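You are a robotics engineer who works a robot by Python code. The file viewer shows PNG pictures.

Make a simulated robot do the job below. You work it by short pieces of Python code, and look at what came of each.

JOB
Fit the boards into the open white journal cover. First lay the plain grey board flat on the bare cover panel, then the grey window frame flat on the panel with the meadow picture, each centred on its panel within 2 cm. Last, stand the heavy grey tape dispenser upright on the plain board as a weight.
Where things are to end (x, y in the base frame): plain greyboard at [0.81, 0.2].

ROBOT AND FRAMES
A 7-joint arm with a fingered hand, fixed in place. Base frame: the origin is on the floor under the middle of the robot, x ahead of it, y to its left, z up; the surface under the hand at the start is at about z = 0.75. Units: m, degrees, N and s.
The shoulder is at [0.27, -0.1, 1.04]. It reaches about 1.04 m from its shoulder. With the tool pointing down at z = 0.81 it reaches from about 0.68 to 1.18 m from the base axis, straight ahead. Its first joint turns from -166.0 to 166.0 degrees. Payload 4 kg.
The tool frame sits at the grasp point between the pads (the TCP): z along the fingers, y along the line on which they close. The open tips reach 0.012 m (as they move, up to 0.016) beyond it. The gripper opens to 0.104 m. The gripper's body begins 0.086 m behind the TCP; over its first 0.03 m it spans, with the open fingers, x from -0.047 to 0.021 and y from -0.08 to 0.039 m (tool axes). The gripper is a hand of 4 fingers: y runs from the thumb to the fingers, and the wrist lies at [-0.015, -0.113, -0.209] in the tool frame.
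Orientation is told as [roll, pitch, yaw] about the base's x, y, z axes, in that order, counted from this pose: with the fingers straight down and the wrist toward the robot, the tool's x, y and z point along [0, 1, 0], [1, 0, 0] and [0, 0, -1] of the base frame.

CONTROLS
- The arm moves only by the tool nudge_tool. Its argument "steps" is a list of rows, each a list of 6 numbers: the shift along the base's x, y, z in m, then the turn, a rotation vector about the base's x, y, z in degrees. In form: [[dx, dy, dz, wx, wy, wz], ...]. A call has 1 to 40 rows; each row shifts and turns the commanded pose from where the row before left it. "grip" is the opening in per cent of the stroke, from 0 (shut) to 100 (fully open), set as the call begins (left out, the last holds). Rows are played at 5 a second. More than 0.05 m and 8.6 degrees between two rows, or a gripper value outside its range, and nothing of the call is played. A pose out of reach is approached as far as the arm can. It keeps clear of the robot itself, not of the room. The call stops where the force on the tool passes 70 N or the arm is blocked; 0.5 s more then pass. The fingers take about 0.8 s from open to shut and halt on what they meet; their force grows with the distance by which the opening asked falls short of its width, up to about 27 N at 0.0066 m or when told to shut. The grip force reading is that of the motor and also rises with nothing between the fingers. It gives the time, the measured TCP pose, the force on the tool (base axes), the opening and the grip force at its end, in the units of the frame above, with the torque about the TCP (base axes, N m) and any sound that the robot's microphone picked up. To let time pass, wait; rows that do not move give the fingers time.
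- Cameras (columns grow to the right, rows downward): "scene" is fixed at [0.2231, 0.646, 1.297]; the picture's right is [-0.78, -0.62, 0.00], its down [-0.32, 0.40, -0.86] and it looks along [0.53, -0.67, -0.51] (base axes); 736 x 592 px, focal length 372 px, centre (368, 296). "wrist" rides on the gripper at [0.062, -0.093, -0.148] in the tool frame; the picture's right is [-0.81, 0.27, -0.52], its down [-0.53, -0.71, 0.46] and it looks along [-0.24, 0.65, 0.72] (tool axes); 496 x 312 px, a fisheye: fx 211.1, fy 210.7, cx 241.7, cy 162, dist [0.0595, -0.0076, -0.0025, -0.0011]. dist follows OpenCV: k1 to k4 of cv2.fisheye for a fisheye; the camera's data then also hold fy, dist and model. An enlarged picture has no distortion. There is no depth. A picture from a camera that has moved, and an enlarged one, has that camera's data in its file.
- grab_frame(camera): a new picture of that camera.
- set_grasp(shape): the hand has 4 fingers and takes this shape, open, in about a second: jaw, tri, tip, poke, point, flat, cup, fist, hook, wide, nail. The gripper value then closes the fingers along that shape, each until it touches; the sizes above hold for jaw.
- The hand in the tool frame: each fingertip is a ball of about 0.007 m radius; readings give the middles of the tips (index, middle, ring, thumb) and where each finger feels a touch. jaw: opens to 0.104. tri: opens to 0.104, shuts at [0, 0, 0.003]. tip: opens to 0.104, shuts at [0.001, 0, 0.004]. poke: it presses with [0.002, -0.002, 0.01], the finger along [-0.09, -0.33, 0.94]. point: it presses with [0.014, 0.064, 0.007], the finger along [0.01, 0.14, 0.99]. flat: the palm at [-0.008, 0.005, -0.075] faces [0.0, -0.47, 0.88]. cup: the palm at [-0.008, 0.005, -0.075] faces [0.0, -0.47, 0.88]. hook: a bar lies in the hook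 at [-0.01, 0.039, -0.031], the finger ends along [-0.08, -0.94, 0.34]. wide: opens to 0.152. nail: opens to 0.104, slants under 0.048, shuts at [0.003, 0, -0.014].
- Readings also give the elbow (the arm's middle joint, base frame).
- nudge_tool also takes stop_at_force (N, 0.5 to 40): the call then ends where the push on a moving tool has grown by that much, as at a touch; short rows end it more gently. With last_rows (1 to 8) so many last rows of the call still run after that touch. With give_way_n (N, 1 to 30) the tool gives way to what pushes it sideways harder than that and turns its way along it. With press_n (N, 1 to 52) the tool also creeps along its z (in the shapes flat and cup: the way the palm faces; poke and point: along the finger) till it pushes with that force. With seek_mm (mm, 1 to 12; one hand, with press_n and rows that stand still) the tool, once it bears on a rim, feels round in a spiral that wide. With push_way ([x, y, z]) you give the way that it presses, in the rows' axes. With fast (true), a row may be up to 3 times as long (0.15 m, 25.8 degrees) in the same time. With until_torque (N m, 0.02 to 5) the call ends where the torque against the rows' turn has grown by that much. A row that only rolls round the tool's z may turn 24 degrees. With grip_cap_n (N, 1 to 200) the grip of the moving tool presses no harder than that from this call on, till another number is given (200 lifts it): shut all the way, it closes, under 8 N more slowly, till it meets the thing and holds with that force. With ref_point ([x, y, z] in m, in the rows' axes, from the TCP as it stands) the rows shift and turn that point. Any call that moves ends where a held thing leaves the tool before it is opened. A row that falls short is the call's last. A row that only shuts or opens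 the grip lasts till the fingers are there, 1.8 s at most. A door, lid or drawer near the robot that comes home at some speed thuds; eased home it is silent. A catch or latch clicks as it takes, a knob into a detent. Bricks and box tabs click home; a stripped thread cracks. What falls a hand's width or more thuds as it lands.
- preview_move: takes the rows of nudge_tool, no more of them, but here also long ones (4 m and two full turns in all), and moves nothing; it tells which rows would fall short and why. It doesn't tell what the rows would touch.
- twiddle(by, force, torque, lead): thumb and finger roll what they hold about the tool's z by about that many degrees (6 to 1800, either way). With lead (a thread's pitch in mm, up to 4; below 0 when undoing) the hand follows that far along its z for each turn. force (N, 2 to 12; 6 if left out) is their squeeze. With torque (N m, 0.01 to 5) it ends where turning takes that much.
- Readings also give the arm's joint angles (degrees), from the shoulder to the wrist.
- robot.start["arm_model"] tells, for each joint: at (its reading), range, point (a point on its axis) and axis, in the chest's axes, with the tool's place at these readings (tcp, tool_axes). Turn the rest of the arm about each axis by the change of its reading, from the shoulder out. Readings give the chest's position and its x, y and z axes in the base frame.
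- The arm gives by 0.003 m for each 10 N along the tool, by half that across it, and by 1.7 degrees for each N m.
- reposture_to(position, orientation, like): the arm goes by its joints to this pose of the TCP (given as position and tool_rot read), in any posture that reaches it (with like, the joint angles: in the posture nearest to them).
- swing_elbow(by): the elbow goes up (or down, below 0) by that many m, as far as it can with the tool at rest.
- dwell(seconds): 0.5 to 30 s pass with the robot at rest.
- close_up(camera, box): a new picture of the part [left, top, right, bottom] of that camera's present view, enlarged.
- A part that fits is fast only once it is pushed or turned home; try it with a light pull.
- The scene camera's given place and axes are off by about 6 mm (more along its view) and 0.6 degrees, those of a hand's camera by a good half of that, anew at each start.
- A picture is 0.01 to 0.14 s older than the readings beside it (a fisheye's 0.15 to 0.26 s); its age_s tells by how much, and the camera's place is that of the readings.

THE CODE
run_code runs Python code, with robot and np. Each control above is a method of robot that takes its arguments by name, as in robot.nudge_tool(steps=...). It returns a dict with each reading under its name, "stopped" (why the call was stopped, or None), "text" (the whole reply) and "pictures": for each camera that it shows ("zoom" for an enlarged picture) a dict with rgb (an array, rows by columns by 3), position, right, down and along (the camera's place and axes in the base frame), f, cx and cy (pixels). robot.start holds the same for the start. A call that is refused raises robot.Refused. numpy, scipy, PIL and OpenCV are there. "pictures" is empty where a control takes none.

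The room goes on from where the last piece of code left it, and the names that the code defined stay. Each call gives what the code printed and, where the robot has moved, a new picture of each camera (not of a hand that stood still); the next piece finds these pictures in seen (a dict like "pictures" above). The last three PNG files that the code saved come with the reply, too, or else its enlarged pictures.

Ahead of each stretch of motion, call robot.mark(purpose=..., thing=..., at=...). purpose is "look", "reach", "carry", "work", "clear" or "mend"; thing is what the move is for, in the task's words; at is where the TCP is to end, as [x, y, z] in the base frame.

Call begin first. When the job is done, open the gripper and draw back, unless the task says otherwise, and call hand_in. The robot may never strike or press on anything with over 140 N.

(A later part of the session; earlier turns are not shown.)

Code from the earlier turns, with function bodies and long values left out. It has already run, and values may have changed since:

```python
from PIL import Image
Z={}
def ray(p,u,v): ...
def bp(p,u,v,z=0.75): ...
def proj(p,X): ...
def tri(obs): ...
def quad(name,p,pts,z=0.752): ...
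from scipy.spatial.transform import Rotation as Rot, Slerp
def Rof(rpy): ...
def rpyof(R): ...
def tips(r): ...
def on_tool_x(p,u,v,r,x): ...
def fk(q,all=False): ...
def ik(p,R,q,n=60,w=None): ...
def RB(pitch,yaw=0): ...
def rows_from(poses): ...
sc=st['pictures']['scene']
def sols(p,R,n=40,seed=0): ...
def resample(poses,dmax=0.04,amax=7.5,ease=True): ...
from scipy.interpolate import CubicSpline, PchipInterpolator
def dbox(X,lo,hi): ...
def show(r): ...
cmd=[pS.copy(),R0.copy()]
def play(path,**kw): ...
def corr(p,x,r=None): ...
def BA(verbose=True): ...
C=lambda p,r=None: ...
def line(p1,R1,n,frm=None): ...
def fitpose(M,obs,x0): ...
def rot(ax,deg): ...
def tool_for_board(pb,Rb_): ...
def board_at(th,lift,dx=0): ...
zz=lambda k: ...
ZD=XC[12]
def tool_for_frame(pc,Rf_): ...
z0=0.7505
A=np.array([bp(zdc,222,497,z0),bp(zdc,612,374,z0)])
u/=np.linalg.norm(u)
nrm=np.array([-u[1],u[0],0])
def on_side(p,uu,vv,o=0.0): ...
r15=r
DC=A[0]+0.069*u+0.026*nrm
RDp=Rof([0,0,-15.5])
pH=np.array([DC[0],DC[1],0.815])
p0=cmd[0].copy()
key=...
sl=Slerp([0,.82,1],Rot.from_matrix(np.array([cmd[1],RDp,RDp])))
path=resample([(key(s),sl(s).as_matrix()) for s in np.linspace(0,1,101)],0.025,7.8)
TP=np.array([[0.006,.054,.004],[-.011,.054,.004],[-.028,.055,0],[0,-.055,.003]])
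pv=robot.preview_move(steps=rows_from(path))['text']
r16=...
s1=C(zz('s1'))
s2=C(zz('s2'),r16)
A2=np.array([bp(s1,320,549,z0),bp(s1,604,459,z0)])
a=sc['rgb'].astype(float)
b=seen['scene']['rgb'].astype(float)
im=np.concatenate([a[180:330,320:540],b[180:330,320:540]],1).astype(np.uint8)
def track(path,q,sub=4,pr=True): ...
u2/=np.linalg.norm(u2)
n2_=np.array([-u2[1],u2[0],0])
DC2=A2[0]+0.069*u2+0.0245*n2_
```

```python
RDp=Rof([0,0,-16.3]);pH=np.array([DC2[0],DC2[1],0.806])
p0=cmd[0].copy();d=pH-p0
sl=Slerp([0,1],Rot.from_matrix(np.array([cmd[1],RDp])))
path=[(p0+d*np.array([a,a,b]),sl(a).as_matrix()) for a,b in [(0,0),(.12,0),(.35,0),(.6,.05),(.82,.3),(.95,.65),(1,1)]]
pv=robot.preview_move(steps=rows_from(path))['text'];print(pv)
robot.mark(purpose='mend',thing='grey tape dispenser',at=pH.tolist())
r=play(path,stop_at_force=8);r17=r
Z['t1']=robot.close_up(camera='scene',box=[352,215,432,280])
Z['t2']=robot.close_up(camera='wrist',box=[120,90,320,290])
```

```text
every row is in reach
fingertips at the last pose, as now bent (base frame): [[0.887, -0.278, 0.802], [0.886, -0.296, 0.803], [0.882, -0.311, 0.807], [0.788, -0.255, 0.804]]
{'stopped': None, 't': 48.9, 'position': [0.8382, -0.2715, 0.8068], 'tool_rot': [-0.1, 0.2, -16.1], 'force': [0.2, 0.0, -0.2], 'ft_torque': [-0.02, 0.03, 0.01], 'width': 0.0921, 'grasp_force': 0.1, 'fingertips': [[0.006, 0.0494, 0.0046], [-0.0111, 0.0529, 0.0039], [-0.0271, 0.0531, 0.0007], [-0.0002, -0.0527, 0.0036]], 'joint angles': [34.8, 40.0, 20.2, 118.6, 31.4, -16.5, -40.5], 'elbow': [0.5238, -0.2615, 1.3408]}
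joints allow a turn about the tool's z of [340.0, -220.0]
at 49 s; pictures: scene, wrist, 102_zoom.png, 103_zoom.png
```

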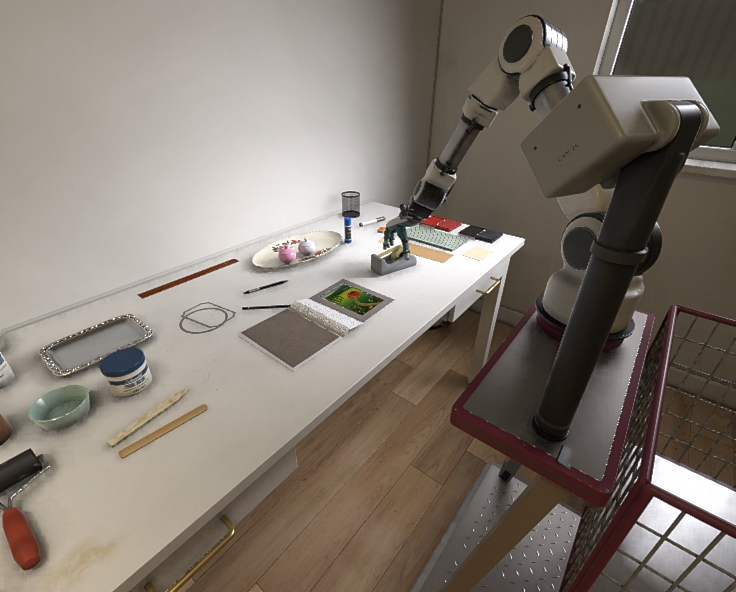

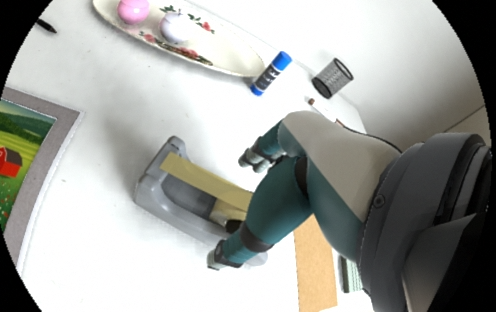

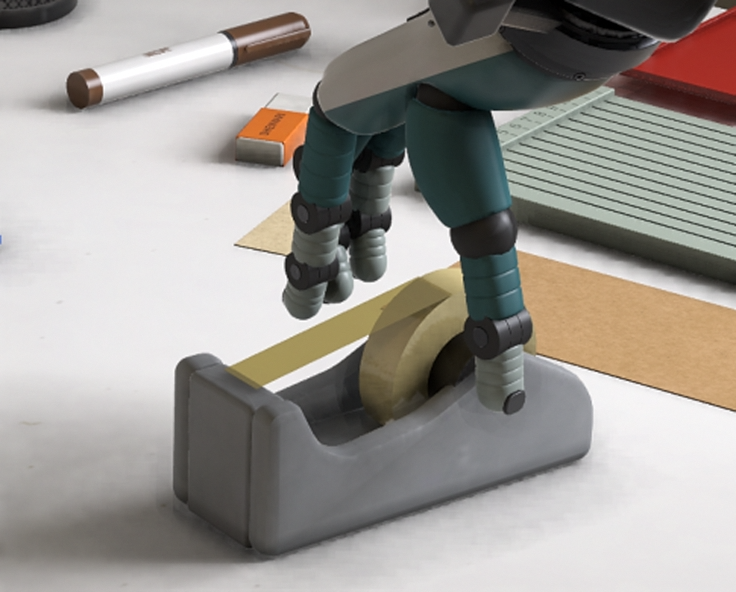

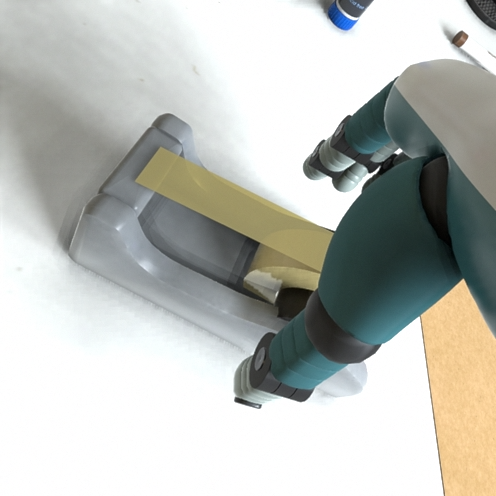

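```python
t1=C(zz('t1'));t2=C(zz('t2'),r17)
A3=np.array([bp(t1,277,555,z0),bp(t1,581,458,z0)]);print(A3,bp(t1,178,499,z0),bp(t1,254,551,z0))
print('wrist',bp(t2,72,260,z0),bp(t2,250,357,z0),bp(t2,340,397,z0))
u3=A3[1]-A3[0];u3/=np.linalg.norm(u3);n3=np.array([-u3[1],u3[0],0]);yawD=np.degrees(np.arctan2(n3[1],n3[0]));print(yawD)
for n,a,b in [('top front near',(275,410),(92,200)),('top front far',(190,358),(165,117)),('tape end near',(258,389),(135,181)),('tape end far',(225,369),(160,147))]:
    X,e=tri([(t1,*a),(t2,*b)]);print(n,X,np.round(e,4),'u',round((X-A3[0])@u3,4),'n',round((X-A3[0])@n3,4))
DC3=A3[0]+0.069*u3+0.0245*n3;print(DC3)
pG=np.array([DC3[0],DC3[1],0.7725]);RG_=Rof([0,0,yawD])
dn=line(pG,RG_,3);qg=track(dn,r17['joint angles'],pr=False)
pB=np.array([0.8143,0.199,0.776])
def carry(yaw1,zend=0.79,top=0.875):
    key=PchipInterpolator([0,.1,.22,.5,.8,.92,1],np.array([pG,pG+[0,0.004,0.045],[pG[0]-0.004,pG[1]+0.05,top-0.015],[0.82,-0.04,top],[0.8145,0.16,top-0.018],[pB[0],pB[1]-0.003,0.822],[pB[0],pB[1],zend]]))
    yw=PchipInterpolator([0,.08,.5,.9,1],[yawD,yawD,(yawD+yaw1)/2,yaw1,yaw1])
    return [(key(s),Rof([0,0,float(yw(s))])) for s in np.linspace(0,1,101)]
for y1 in (89,-91):
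    pth=resample(carry(y1),0.028,5.5);print(y1,len(pth));track(pth,qg,2)
    print(robot.preview_move(steps=rows_from(dn)+rows_from(pth))['text'])
```

```text
[[ 0.8313 -0.1922  0.7505]
 [ 0.7922 -0.3256  0.7505]] [ 0.8837 -0.2036  0.7505] [ 0.8391 -0.1894  0.7505]
wrist [ 0.8327 -0.1859  0.7505] [ 0.8045 -0.2744  0.7505] [ 0.7918 -0.3272  0.7505]
-16.344165746011246
top front near [ 0.833  -0.186   0.8087] [0.0027 0.0027] u -0.0065 n -0.0001
top front far [ 0.8782 -0.2001  0.8088] [0.0009 0.0009] u -0.0057 n 0.0472
tape end near [ 0.8465 -0.1967  0.8078] [0.0012 0.0012] u -0.0 n 0.0159
tape end far [ 0.8641 -0.2015  0.8082] [0.0009 0.0009] u -0.0003 n 0.0341
[ 0.8354 -0.2653  0.7505]
89 27
1 [ 0.8354 -0.2651  0.782 ] [ 36.  44.  22. 119.  29. -21. -40.] max step 1.3 0.0
2 [ 0.8354 -0.2636  0.8022] [ 35.  41.  21. 119.  31. -18. -40.] max step 2.9 0.0002
3 [ 0.8351 -0.2568  0.8282] [ 34.  37.  20. 120.  33. -15. -41.] max step 3.7 0.0
4 [ 0.8334 -0.2385  0.8479] [ 33.  34.  20. 121.  32. -12. -42.] max step 2.8 0.0
5 [ 0.8314 -0.2162  0.8597] [ 33.  33.  23. 122.  30. -11. -43.] max step 2.3 0.0
6 [ 0.8299 -0.1964  0.8637] [ 35.  33.  26. 122.  27.  -9. -44.] max step 3.2 0.0002
7 [ 0.8284 -0.1764  0.8667] [ 36.  33.  29. 122.  24.  -8. -45.] max step 3.1 0.0002
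8 [ 0.8269 -0.1561  0.8691] [ 37.  33.  32. 123.  22.  -7. -47.] max step 2.9 0.0002
9 [ 0.8254 -0.1353  0.871 ] [ 38.  34.  35. 122.  19.  -5. -48.] max step 2.6 0.0002
10 [ 0.824  -0.1139  0.8726] [ 38.  34.  37. 122.  17.  -4. -50.] max step 2.4 0.0002
11 [ 0.8226 -0.0917  0.8738] [ 38.  35.  39. 122.  15.  -2. -51.] max step 2.0 0.0002
12 [ 0.8213 -0.0684  0.8746] [ 38.  36.  41. 121.  14.  -0. -53.] max step 1.7 0.0002
13 [ 0.8201 -0.0433  0.875 ] [ 36.  37.  42. 120.  12.   1. -55.] max step 1.8 0.0002
14 [ 0.8191 -0.0173  0.8747] [ 34.  38.  43. 119.  11.   3. -56.] max step 1.8 0.0002
15 [0.8183 0.0073 0.874 ] [ 33.  39.  44. 118.   9.   5. -58.] max step 2.0 0.0002
16 [0.8175 0.0311 0.8728] [ 31.  40.  45. 116.   8.   7. -59.] max step 2.2 0.0002
17 [0.8168 0.0543 0.8713] [ 29.  42.  45. 115.   6.  10. -61.] max step 2.4 0.0002
18 [0.8162 0.0769 0.8695] [ 27.  43.  46. 113.   5.  12. -62.] max step 2.6 0.0002
19 [0.8156 0.0989 0.8672] [ 25.  45.  47. 110.   3.  15. -64.] max step 2.8 0.0002
20 [0.8151 0.1205 0.8645] [ 23.  47.  47. 108.   2.  18. -66.] max step 2.9 0.0002
21 [0.8147 0.1414 0.8612] [ 20.  49.  48. 105.  -0.  21. -68.] max step 3.1 0.0002
22 [0.8145 0.1615 0.8565] [ 18.  51.  48. 102.  -2.  24. -70.] max step 3.2 0.0002
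23 [0.8144 0.1832 0.8427] [ 15.  54.  48.  99.  -3.  26. -71.] max step 2.9 0.0
24 [0.8143 0.1964 0.8197] [ 13.  56.  47.  98.  -4.  25. -72.] max step 2.6 0.0
25 [0.8143 0.1987 0.7995] [ 12.  58.  46.  98.  -5.  24. -72.] max step 2.0 0.0001
26 [0.8143 0.199  0.79  ] [ 12.  59.  45.  98.  -5.  23. -73.] max step 0.9 0.0
every row is in reach
fingertips at the last pose, as now bent (base frame): [[0.808, 0.249, 0.786], [0.825, 0.252, 0.787], [0.841, 0.252, 0.791], [0.812, 0.146, 0.788]]
-91 24
1 [ 0.8354 -0.2651  0.782 ] [ 36.  44.  22. 119.  29. -21. -40.] max step 1.3 0.0
2 [ 0.8354 -0.2636  0.8021] [ 35.  41.  21. 119.  31. -18. -40.] max step 2.9 0.0002
3 [ 0.8351 -0.2569  0.828 ] [ 32.  37.  19. 120.  35. -16. -41.] max step 3.9 0.0
4 [ 0.8334 -0.2387  0.8478] [ 26.  34.  15. 121.  41. -15. -41.] max step 6.5 0.0
5 [ 0.8313 -0.215   0.8601] [ 18.  31.   9. 122.  51. -15. -42.] max step 9.4 0.0
6 [ 0.8293 -0.1885  0.8649] [  9.  30.   4. 123.  63. -16. -45.] max step 12.2 0.0
7 [ 0.8273 -0.1618  0.8684] [  2.  29.   0. 123.  76. -19. -49.] max step 13.1 0.0
8 [ 0.8254 -0.135   0.871 ] [ -2.  29.   1. 122.  87. -24. -53.] max step 11.3 0.0
9 [ 0.8236 -0.1081  0.8729] [ -5.  30.   2. 121.  96. -29. -54.] max step 8.7 0.0
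10 [ 0.822  -0.0812  0.8742] [ -8.  30.   4. 119. 103. -34. -54.] max step 6.9 0.0
11 [ 0.8206 -0.0542  0.8749] [-10.  31.   6. 117. 109. -39. -53.] max step 5.7 0.0
12 [ 0.8195 -0.0272  0.8749] [-13.  32.   7. 115. 113. -44. -51.] max step 4.8 0.0
13 [ 0.8185 -0.0002  0.8743] [-15.  34.   9. 112. 118. -48. -50.] max step 4.7 0.0
14 [0.8177 0.0268 0.8731] [-17.  36.  10. 109. 122. -53. -48.] max step 4.7 0.0
15 [0.8168 0.0537 0.8714] [-19.  38.  10. 105. 126. -58. -45.] max step 4.6 0.0
16 [0.8161 0.0806 0.8691] [-22.  40.  11. 101. 130. -62. -43.] max step 4.6 0.0
17 [0.8154 0.1075 0.8663] [-24.  43.  12.  96. 133. -67. -40.] max step 4.6 0.0
18 [0.8149 0.1342 0.8625] [-26.  45.  12.  91. 137. -71. -38.] max step 5.0 0.0
19 [0.8145 0.1606 0.8568] [-28.  48.  12.  86. 140. -75. -35.] max step 5.4 0.0
20 [0.8144 0.1833 0.8426] [-29.  52.  12.  81. 142. -78. -32.] max step 4.6 0.0
21 [0.8143 0.1964 0.8196] [-31.  55.  12.  79. 142. -78. -31.] max step 3.0 0.0002
22 [0.8143 0.1987 0.7994] [-31.  57.  12.  78. 142. -77. -30.] max step 2.0 0.0001
23 [0.8143 0.199  0.79  ] [-31.  58.  12.  78. 142. -76. -30.] max step 0.9 0.0
every row is in reach
fingertips at the last pose, as now bent (base frame): [[0.818, 0.149, 0.786], [0.801, 0.147, 0.787], [0.785, 0.147, 0.791], [0.814, 0.252, 0.788]]
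at 49 s; pictures: scene, wrist
```

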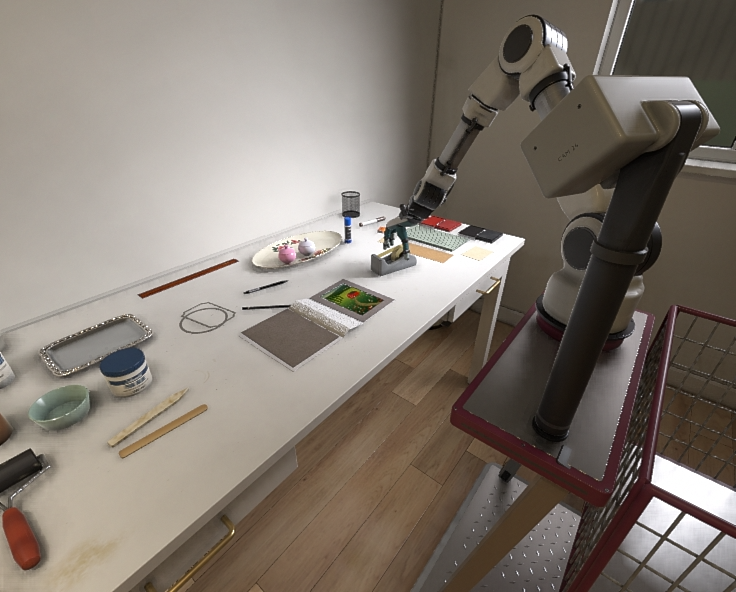

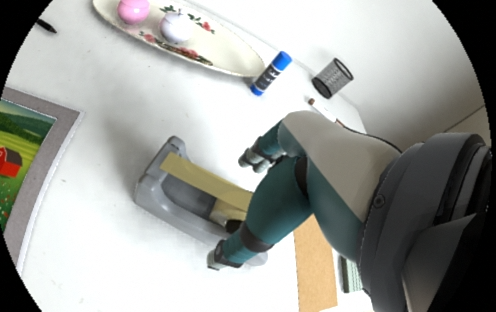

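```python
robot.mark(purpose='reach',thing='grey tape dispenser',at=pG.tolist())
p0=cmd[0].copy();d=pG-p0
sl=Slerp([0,1],Rot.from_matrix(np.array([cmd[1],RG_])))
path=[(p0+d*np.array([a,a,b]),sl(a).as_matrix()) for a,b in [(0,0),(.5,.15),(.9,.4),(1,.65),(1,.88),(1,1)]]
r=play(path,stop_at_force=5)
if r['stopped'] is None:
    r=robot.nudge_tool(steps=[[0]*6]*3,grip=0);show(r);r18=r
Z['u1']=robot.close_up(camera='scene',box=[352,215,432,280])
Z['u2']=robot.close_up(camera='wrist',box=[120,90,320,290])
```

```text
{'stopped': None, 't': 50.7, 'position': [0.8339, -0.2651, 0.7729], 'tool_rot': [-0.1, 0.2, -16.1], 'force': [-0.5, -0.8, 0.4], 'ft_torque': [0.0, -0.04, -0.02], 'width': 0.0921, 'grasp_force': 0.1, 'fingertips': [[0.006, 0.0494, 0.0046], [-0.0111, 0.0529, 0.0039], [-0.0271, 0.0531, 0.0007], [-0.0002, -0.0527, 0.0036]], 'joint angles': [35.9, 44.4, 21.9, 119.1, 28.4, -21.1, -38.9], 'elbow': [0.5396, -0.2797, 1.3164]}
joints allow a turn about the tool's z of [340.0, -220.0]
{'stopped': None, 't': 53.2, 'position': [0.8335, -0.2647, 0.773], 'tool_rot': [0.0, 0.5, -16.0], 'force': [-1.0, 0.6, 0.1], 'ft_torque': [0.04, 0.14, 0.13], 'width': 0.0573, 'grasp_force': 26.9, 'fingertips': [[0.006, 0.0402, 0.0072], [-0.0105, 0.0387, 0.0042], [-0.0268, 0.0399, 0.0], [0.0011, -0.0279, 0.0028]], 'joint angles': [35.9, 44.3, 21.8, 119.0, 28.4, -20.8, -39.0], 'elbow': [0.5423, -0.2781, 1.3197]}
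mean force [-0.3, -0.04, 0.07]
touch [[0.0069, 0.0352, -0.0179], [-0.0107, 0.0347, 0.0036], [-0.0278, 0.0343, -0.0003], [0.0012, -0.0234, 0.0028]]
joints allow a turn about the tool's z of [340.0, -220.0]
at 53 s; pictures: scene, wrist, 110_zoom.png, 111_zoom.png
```

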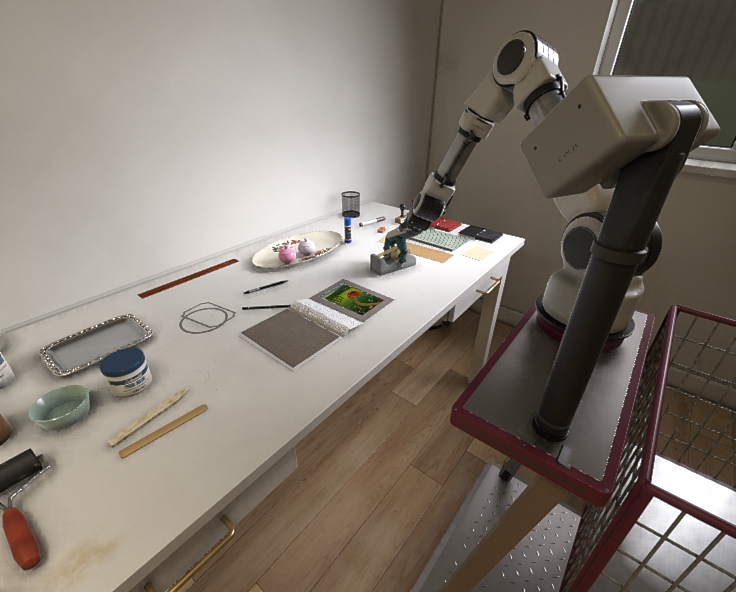

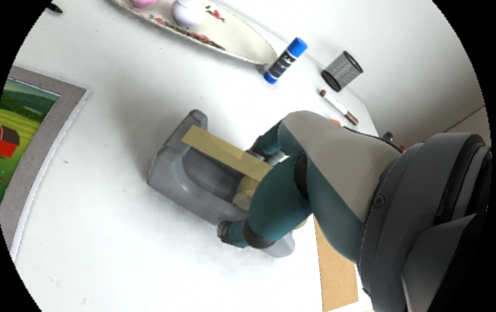

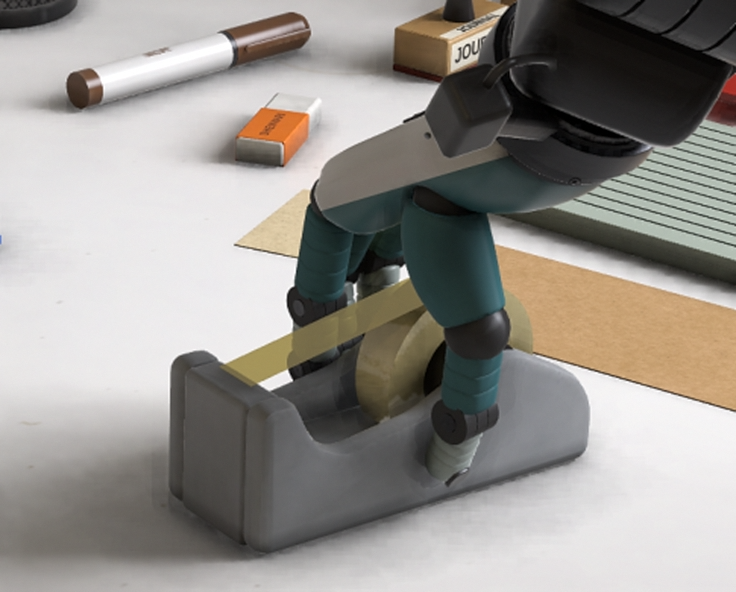

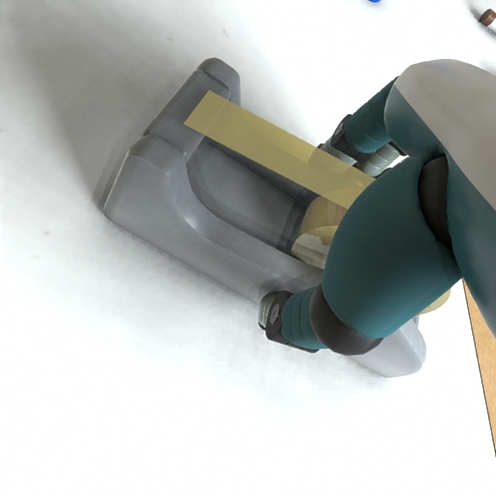

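```python
pL=cmd[0]+np.array([0,0.003,0.05])
robot.mark(purpose='carry',thing='grey tape dispenser',at=pL.tolist())
r=play(line(pL,cmd[1],[.05,.17,.36,.6,.82,.95,1]));r19=r
Z['v1']=robot.close_up(camera='scene',box=[352,200,432,280])
Z['v2']=robot.close_up(camera='wrist',box=[120,90,320,290])
```

```text
{'stopped': None, 't': 55.1, 'position': [0.8337, -0.261, 0.8235], 'tool_rot': [0.0, 0.3, -16.1], 'force': [0.1, -0.6, -5.5], 'ft_torque': [0.0, 0.03, -0.03], 'width': 0.056, 'grasp_force': 26.4, 'fingertips': [[0.0049, 0.0394, 0.0069], [-0.0126, 0.0398, 0.0032], [-0.0281, 0.0391, -0.0002], [0.0011, -0.0279, 0.0028]], 'joint angles': [32.9, 37.1, 18.7, 119.9, 32.3, -15.0, -39.5], 'elbow': [0.5158, -0.2428, 1.3554]}
touch [[0.0076, 0.0348, -0.0175], [-0.011, 0.0353, 0.0039], [-0.0266, 0.0338, 0.0004], [-0.0004, -0.0227, 0.0024]]
joints allow a turn about the tool's z of [340.0, -220.0]
at 55 s; pictures: scene, wrist, 114_zoom.png, 115_zoom.png
```

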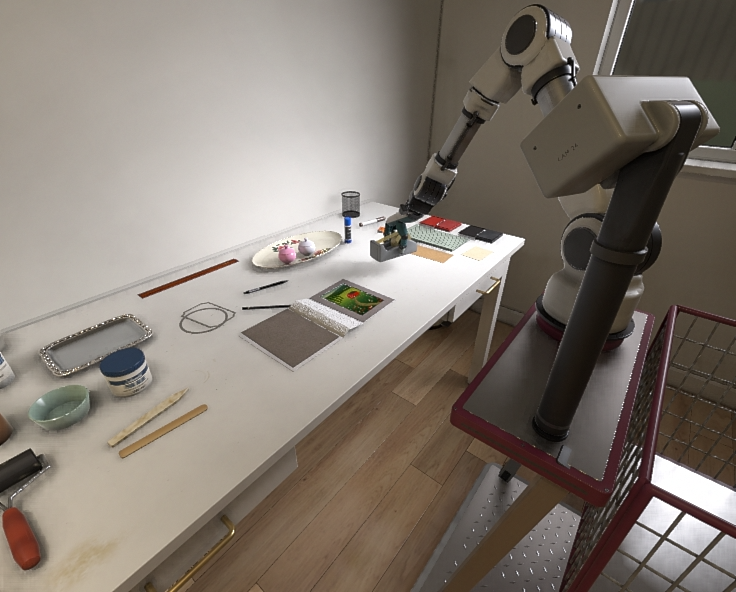

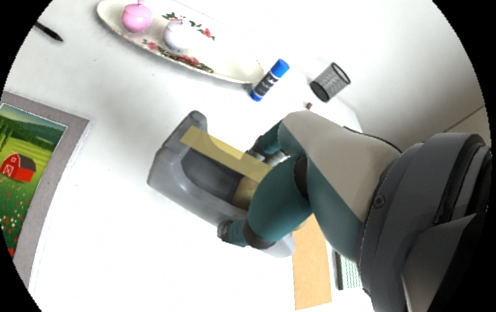

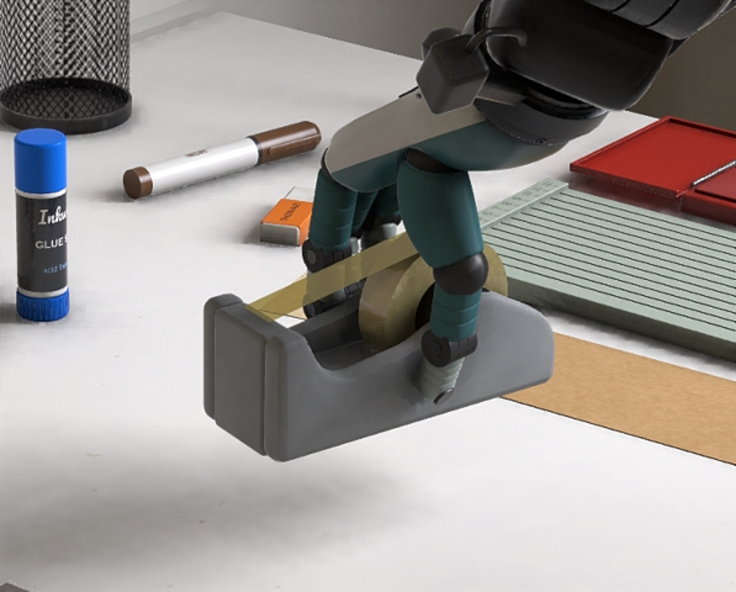

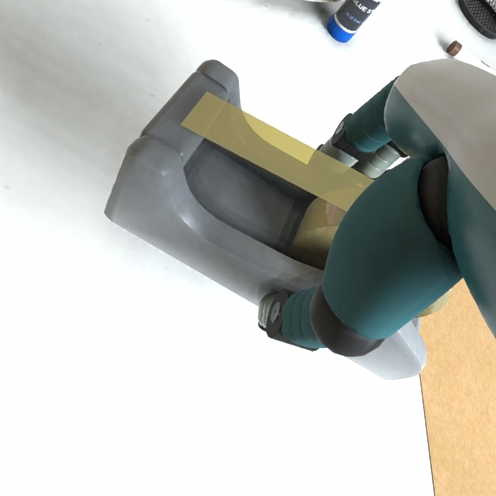

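```python
p0=cmd[0].copy();pB=np.array([0.8135,0.1945,0.835])
key=PchipInterpolator([0,.14,.5,.85,1],np.array([p0,[p0[0]-0.003,p0[1]+0.04,0.872],[0.822,-0.035,0.895],[0.8145,0.155,0.872],pB]))
y0=rpyof(cmd[1])[2]
yw=PchipInterpolator([0,.08,.5,.94,1],[y0,y0+3,(y0+89)/2,88,89])
poses=[(key(s),Rof([0,0,float(yw(s))])) for s in np.linspace(0,1,101)];poses[0]=(p0,cmd[1].copy())
path=resample(poses,0.02,4.0);print(len(path));qe=track(path,r19['joint angles'],2,pr=False);print(qe)
pv=robot.preview_move(steps=rows_from(path))['text'];print(pv)
if pv.startswith('every row'):
    robot.mark(purpose='carry',thing='grey tape dispenser',at=pB.tolist())
    r=play(path);r20=r
    Z['x1']=robot.close_up(camera='scene',box=[225,255,400,385])
    Z['x2']=robot.close_up(camera='wrist',box=[110,70,330,290])
```

```text
33
[ 13.6134  54.7302  47.053   98.4353  -2.7911  26.2507 -72.216 ]
every row is in reach
fingertips at the last pose, as now bent (base frame): [[0.808, 0.235, 0.829], [0.825, 0.234, 0.832], [0.841, 0.233, 0.836], [0.81, 0.167, 0.833]]
{'stopped': None, 't': 61.8, 'position': [0.812, 0.196, 0.8351], 'tool_rot': [0.1, 0.1, 88.9], 'force': [-1.5, 0.6, -5.9], 'ft_torque': [-0.06, -0.03, -0.04], 'width': 0.0561, 'grasp_force': 27.0, 'fingertips': [[0.0056, 0.0417, 0.0061], [-0.0093, 0.0386, 0.0041], [-0.0266, 0.0391, -0.0003], [0.0008, -0.0276, 0.003]], 'joint angles': [13.4, 54.1, 47.1, 98.9, -2.9, 26.1, -71.5], 'elbow': [0.6248, -0.1554, 1.2625]}
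touch [[0.0065, 0.0349, -0.0163], [-0.0093, 0.0353, 0.0042], [-0.0277, 0.0348, -0.0003], [0.0015, -0.0231, 0.0024]]
joints allow a turn about the tool's z of [80.0, -150.0]
at 62 s; pictures: scene, wrist, 119_zoom.png, 120_zoom.png
```

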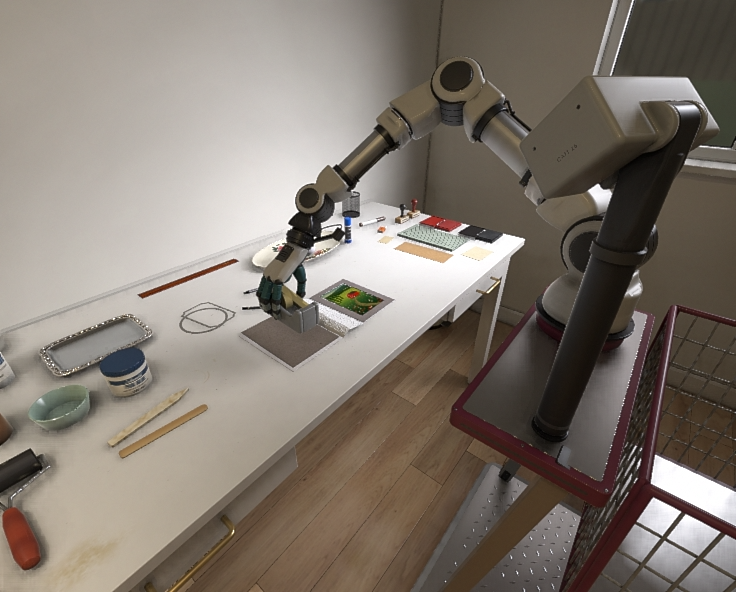

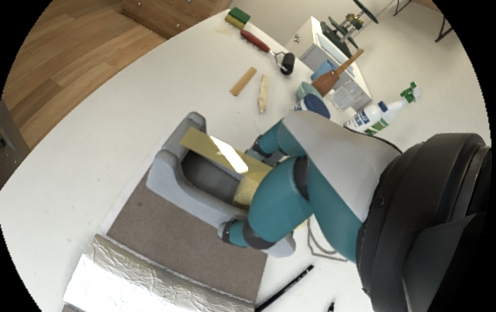

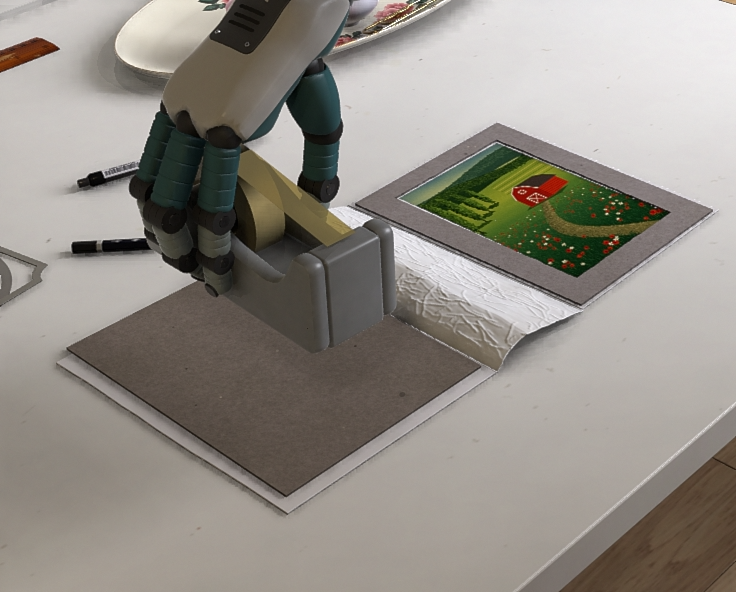

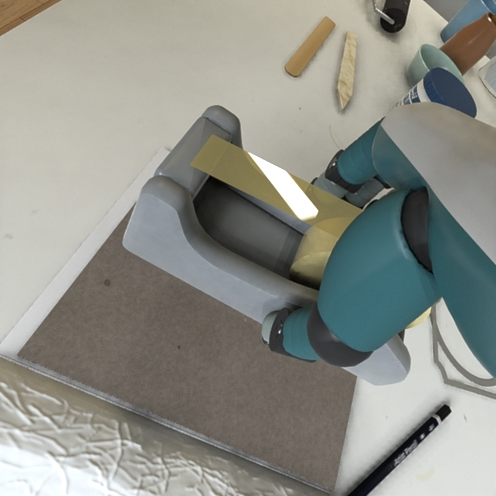

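```python
pD=np.array([cmd[0][0]+0.001,cmd[0][1]-0.001,0.786])
robot.mark(purpose='carry',thing='grey tape dispenser',at=[float(pD[0]),float(pD[1]),0.7765])
r=play(line(pD,cmd[1],[.1,.32,.6,.82,.94,1]))
r=play(line(pD-[0,0,0.0125],cmd[1],[.25,.45,.6,.72,.82,.91,1]),stop_at_force=4.5);r21=r
Z['y1']=robot.close_up(camera='scene',box=[225,262,385,385])
```

```text
{'stopped': None, 't': 63.6, 'position': [0.8137, 0.1934, 0.7871], 'tool_rot': [0.0, 0.2, 88.8], 'force': [-0.4, -1.0, -5.8], 'ft_torque': [-0.07, -0.06, 0.02], 'width': 0.0557, 'grasp_force': 27.0, 'fingertips': [[0.0056, 0.0417, 0.0061], [-0.0093, 0.0386, 0.0041], [-0.0266, 0.0391, -0.0003], [0.0008, -0.0276, 0.003]], 'joint angles': [12.6, 58.9, 45.3, 98.5, -4.6, 22.4, -73.0], 'elbow': [0.6446, -0.1529, 1.235]}
touch [[0.007, 0.0354, -0.0166], [-0.0098, 0.0357, 0.0051], [-0.0268, 0.0343, 0.0004], [0.0008, -0.0229, 0.0031]]
joints allow a turn about the tool's z of [360.0, -150.0]
{'stopped': "stopped in row 7: the force on the tool changed by as much as was asked; the commanded pose now lies on the row's line, as far along as the tool got", 't': 65.7, 'position': [0.8128, 0.1943, 0.778], 'tool_rot': [0.1, 0.3, 88.8], 'force': [0.6, 0.0, -2.6], 'ft_torque': [-0.09, 0.08, -0.05], 'width': 0.0564, 'grasp_force': 27.3, 'fingertips': [[0.0051, 0.04, 0.0058], [-0.0093, 0.0386, 0.0041], [-0.0266, 0.0391, -0.0003], [0.0008, -0.0276, 0.003]], 'joint angles': [12.3, 59.9, 44.9, 98.3, -4.9, 21.9, -73.2], 'elbow': [0.6478, -0.1529, 1.2288]}
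touch [[0.0068, 0.0344, -0.0168], [-0.0101, 0.0346, 0.004], [-0.0273, 0.0338, 0.0006], [0.0005, -0.0232, 0.0023]]
joints allow a turn about the tool's z of [360.0, -150.0]
stopped in row 7 the force on the tool changed by as much as was asked; the commanded pose now lies on the row's line, as far along as the tool got
at 66 s; pictures: scene, wrist, 124_zoom.png
```

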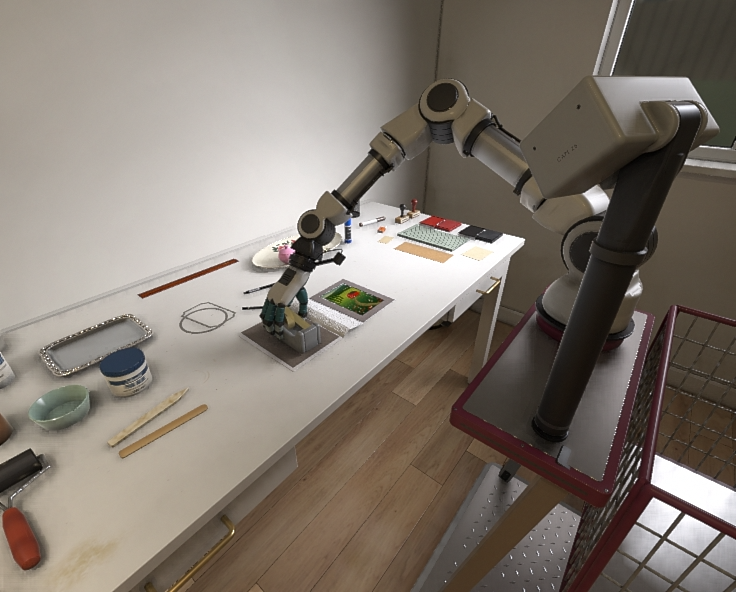

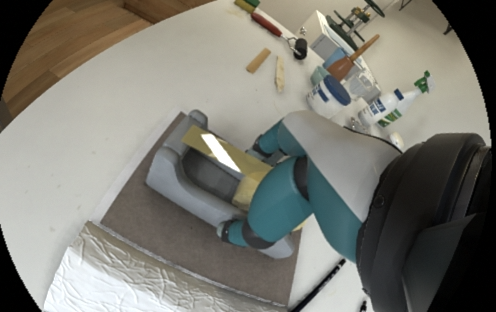

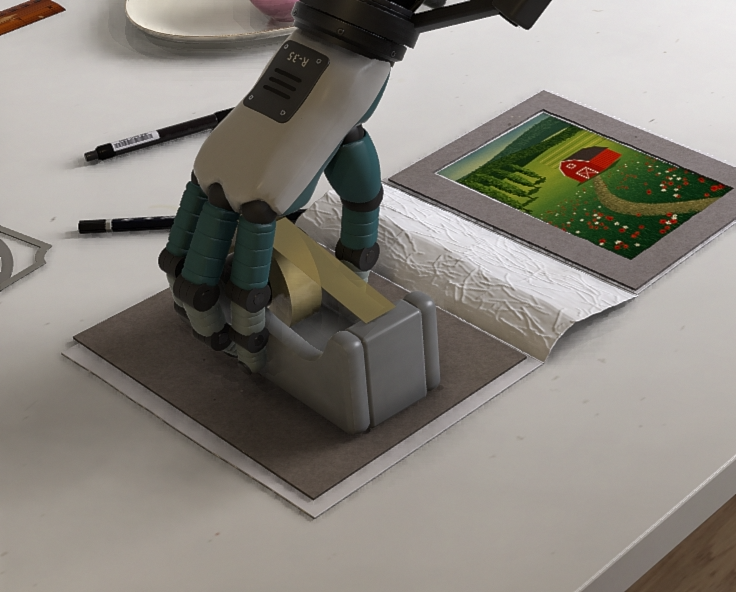

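```python
p0=cmd[0].copy();Ra=cmd[1].copy()
offs=[(0,0,0),(0,0,-0.0006),(0,0,-0.0006),(0,0.001,-0.0006),(0,0.004,0.005),(0,0.005,0.02),(0,0.005,0.042),(0,0.005,0.066),(-0.003,0.003,0.09),(-0.01,-0.002,0.114),(-0.019,-0.008,0.134),(-0.026,-0.013,0.147),(-0.029,-0.015,0.152)]
path=[(p0+np.array(o),Ra) for o in offs]
print(track(path,r21['joint angles'],1,pr=False))
robot.mark(purpose='clear',thing='grey tape dispenser',at=path[-1][0].tolist())
r=play(path,grip=95);r22=r
Z['z1']=robot.close_up(camera='scene',box=[228,265,400,385])
Z['z2']=robot.close_up(camera='wrist',box=[60,110,300,312])
Z['z3']=robot.grab_frame(camera='scene')
```

```text
[ 19.4608  43.8124  53.0451 103.2898   0.6605  31.8877 -69.4612]
{'stopped': None, 't': 69.3, 'position': [0.7843, 0.1791, 0.9294], 'tool_rot': [0.0, 0.1, 88.8], 'force': [0.2, -0.2, -0.1], 'ft_torque': [0.03, 0.0, 0.02], 'width': 0.0972, 'grasp_force': 0.0, 'fingertips': [[0.0053, 0.055, 0.004], [-0.0109, 0.0566, 0.004], [-0.026, 0.0575, 0.0011], [-0.0001, -0.0574, 0.002]], 'joint angles': [19.8, 43.9, 53.7, 103.4, 0.2, 31.7, -69.1], 'elbow': [0.5759, -0.1746, 1.331]}
joints allow a turn about the tool's z of [90.0, -150.0]
at 69 s; pictures: scene, wrist, 127_zoom.png, 128_zoom.png
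```

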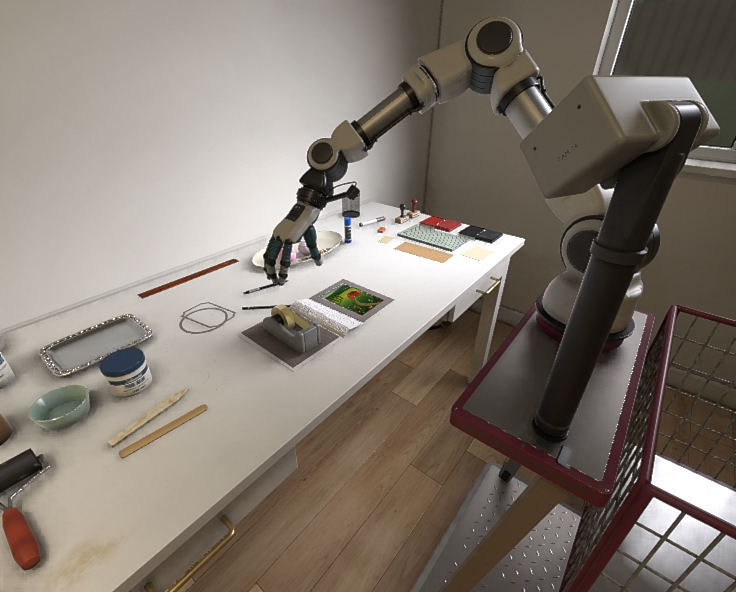

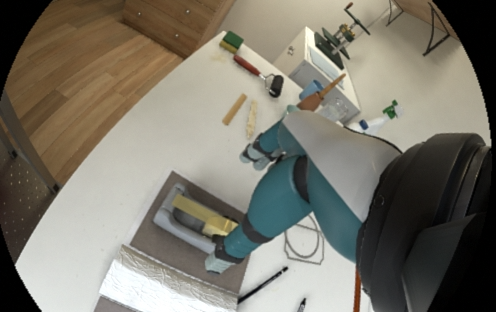

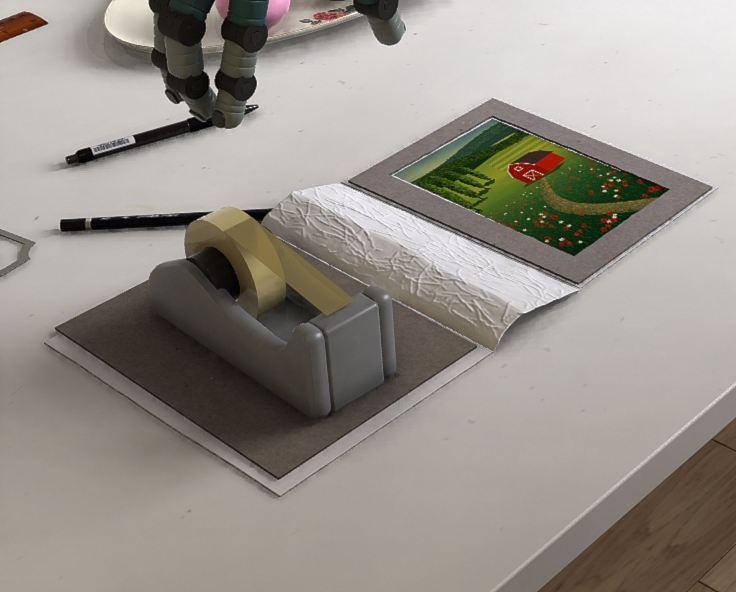

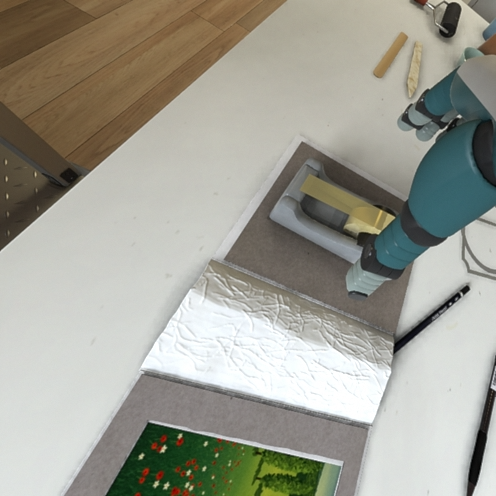

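```python
z1=C(zz('z1'))
Bn=quad('board',z1,[(55,328),(257,225),(477,346),(279,478)],ZD+.0035)
P1n=quad('bare',z1,[(44,343),(261,226),(493,352),(279,496)],ZD+.0015)
Fn=quad('frame',z1,[(347,180),(492,98),(712,186),(580,283)],ZD+.0035)
PICn=quad('pic',z1,[(396,175),(494,119),(670,191),(576,256)],ZD+.0015)
print('board-panel',Bn.mean(0)-P1n.mean(0),'frame-picture',Fn.mean(0)-PICn.mean(0))
print('dispenser foot',[bp(z1,*uv,ZD+.0035) for uv in [(153,311),(318,419),(396,374)]])
a=sc['rgb'];b=Z['z3']['pictures']['scene']['rgb']
Image.fromarray(np.concatenate([a[170:592,0:540],b[170:592,0:540]],1)).resize((1620,633),Image.LANCZOS).save('cmp2.png')
```

```text
board
[[0.9113 0.2698 0.7542]
 [0.9068 0.1257 0.7542]
 [0.7178 0.1296 0.7542]
 [0.7201 0.2731 0.7542]]
 centre [0.814  0.1995 0.7542] sides [0.1442, 0.1891, 0.1435, 0.1912] ang [-91.8, 178.8, 89.1, -1.0]
bare
[[0.9066 0.2806 0.7522]
 [0.9066 0.1229 0.7522]
 [0.709  0.126  0.7522]
 [0.712  0.2805 0.7522]]
 centre [0.8086 0.2025 0.7522] sides [0.1577, 0.1976, 0.1545, 0.1946] ang [-90.0, 179.1, 88.9, 0.0]
frame
[[ 0.9037  0.0519  0.7542]
 [ 0.9075 -0.0938  0.7542]
 [ 0.7166 -0.0966  0.7542]
 [ 0.7126  0.0449  0.7542]]
 centre [ 0.8101 -0.0234  0.7542] sides [0.1458, 0.1909, 0.1415, 0.1912] ang [-88.5, -179.2, 91.6, 2.1]
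pic
[[ 0.8863  0.0245  0.7522]
 [ 0.8881 -0.0743  0.7522]
 [ 0.7358 -0.0764  0.7522]
 [ 0.7345  0.022   0.7522]]
 centre [ 0.8111 -0.0261  0.7522] sides [0.0988, 0.1523, 0.0984, 0.1518] ang [-89.0, -179.2, 90.7, 0.9]
board-panel [ 0.0055 -0.003   0.002 ] frame-picture [-0.0011  0.0027  0.002 ]
dispenser foot [array([0.8824, 0.2243, 0.7542]), array([0.739 , 0.2295, 0.7542]), array([0.7346, 0.1765, 0.7542])]
at 69 s; pictures: cmp2.png
```

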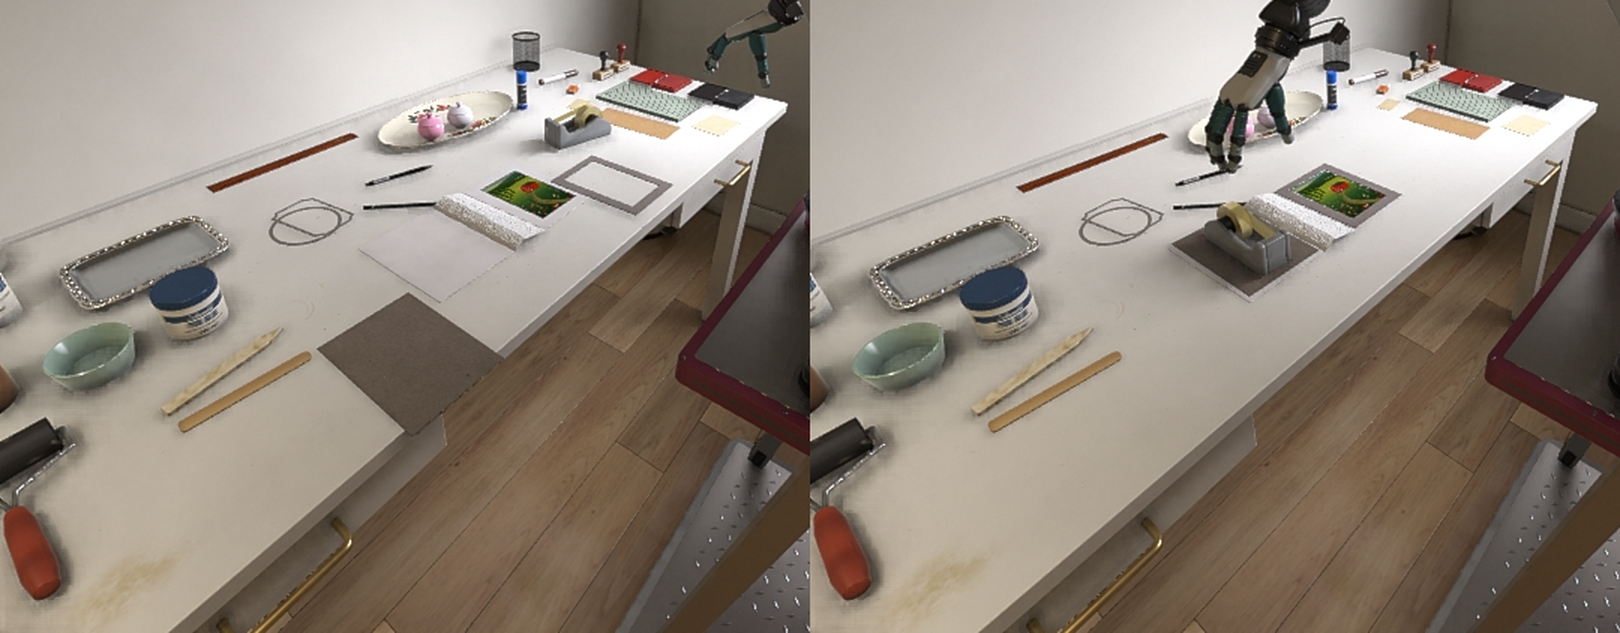

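Request:
hand_in()

```text
Handed in.
```

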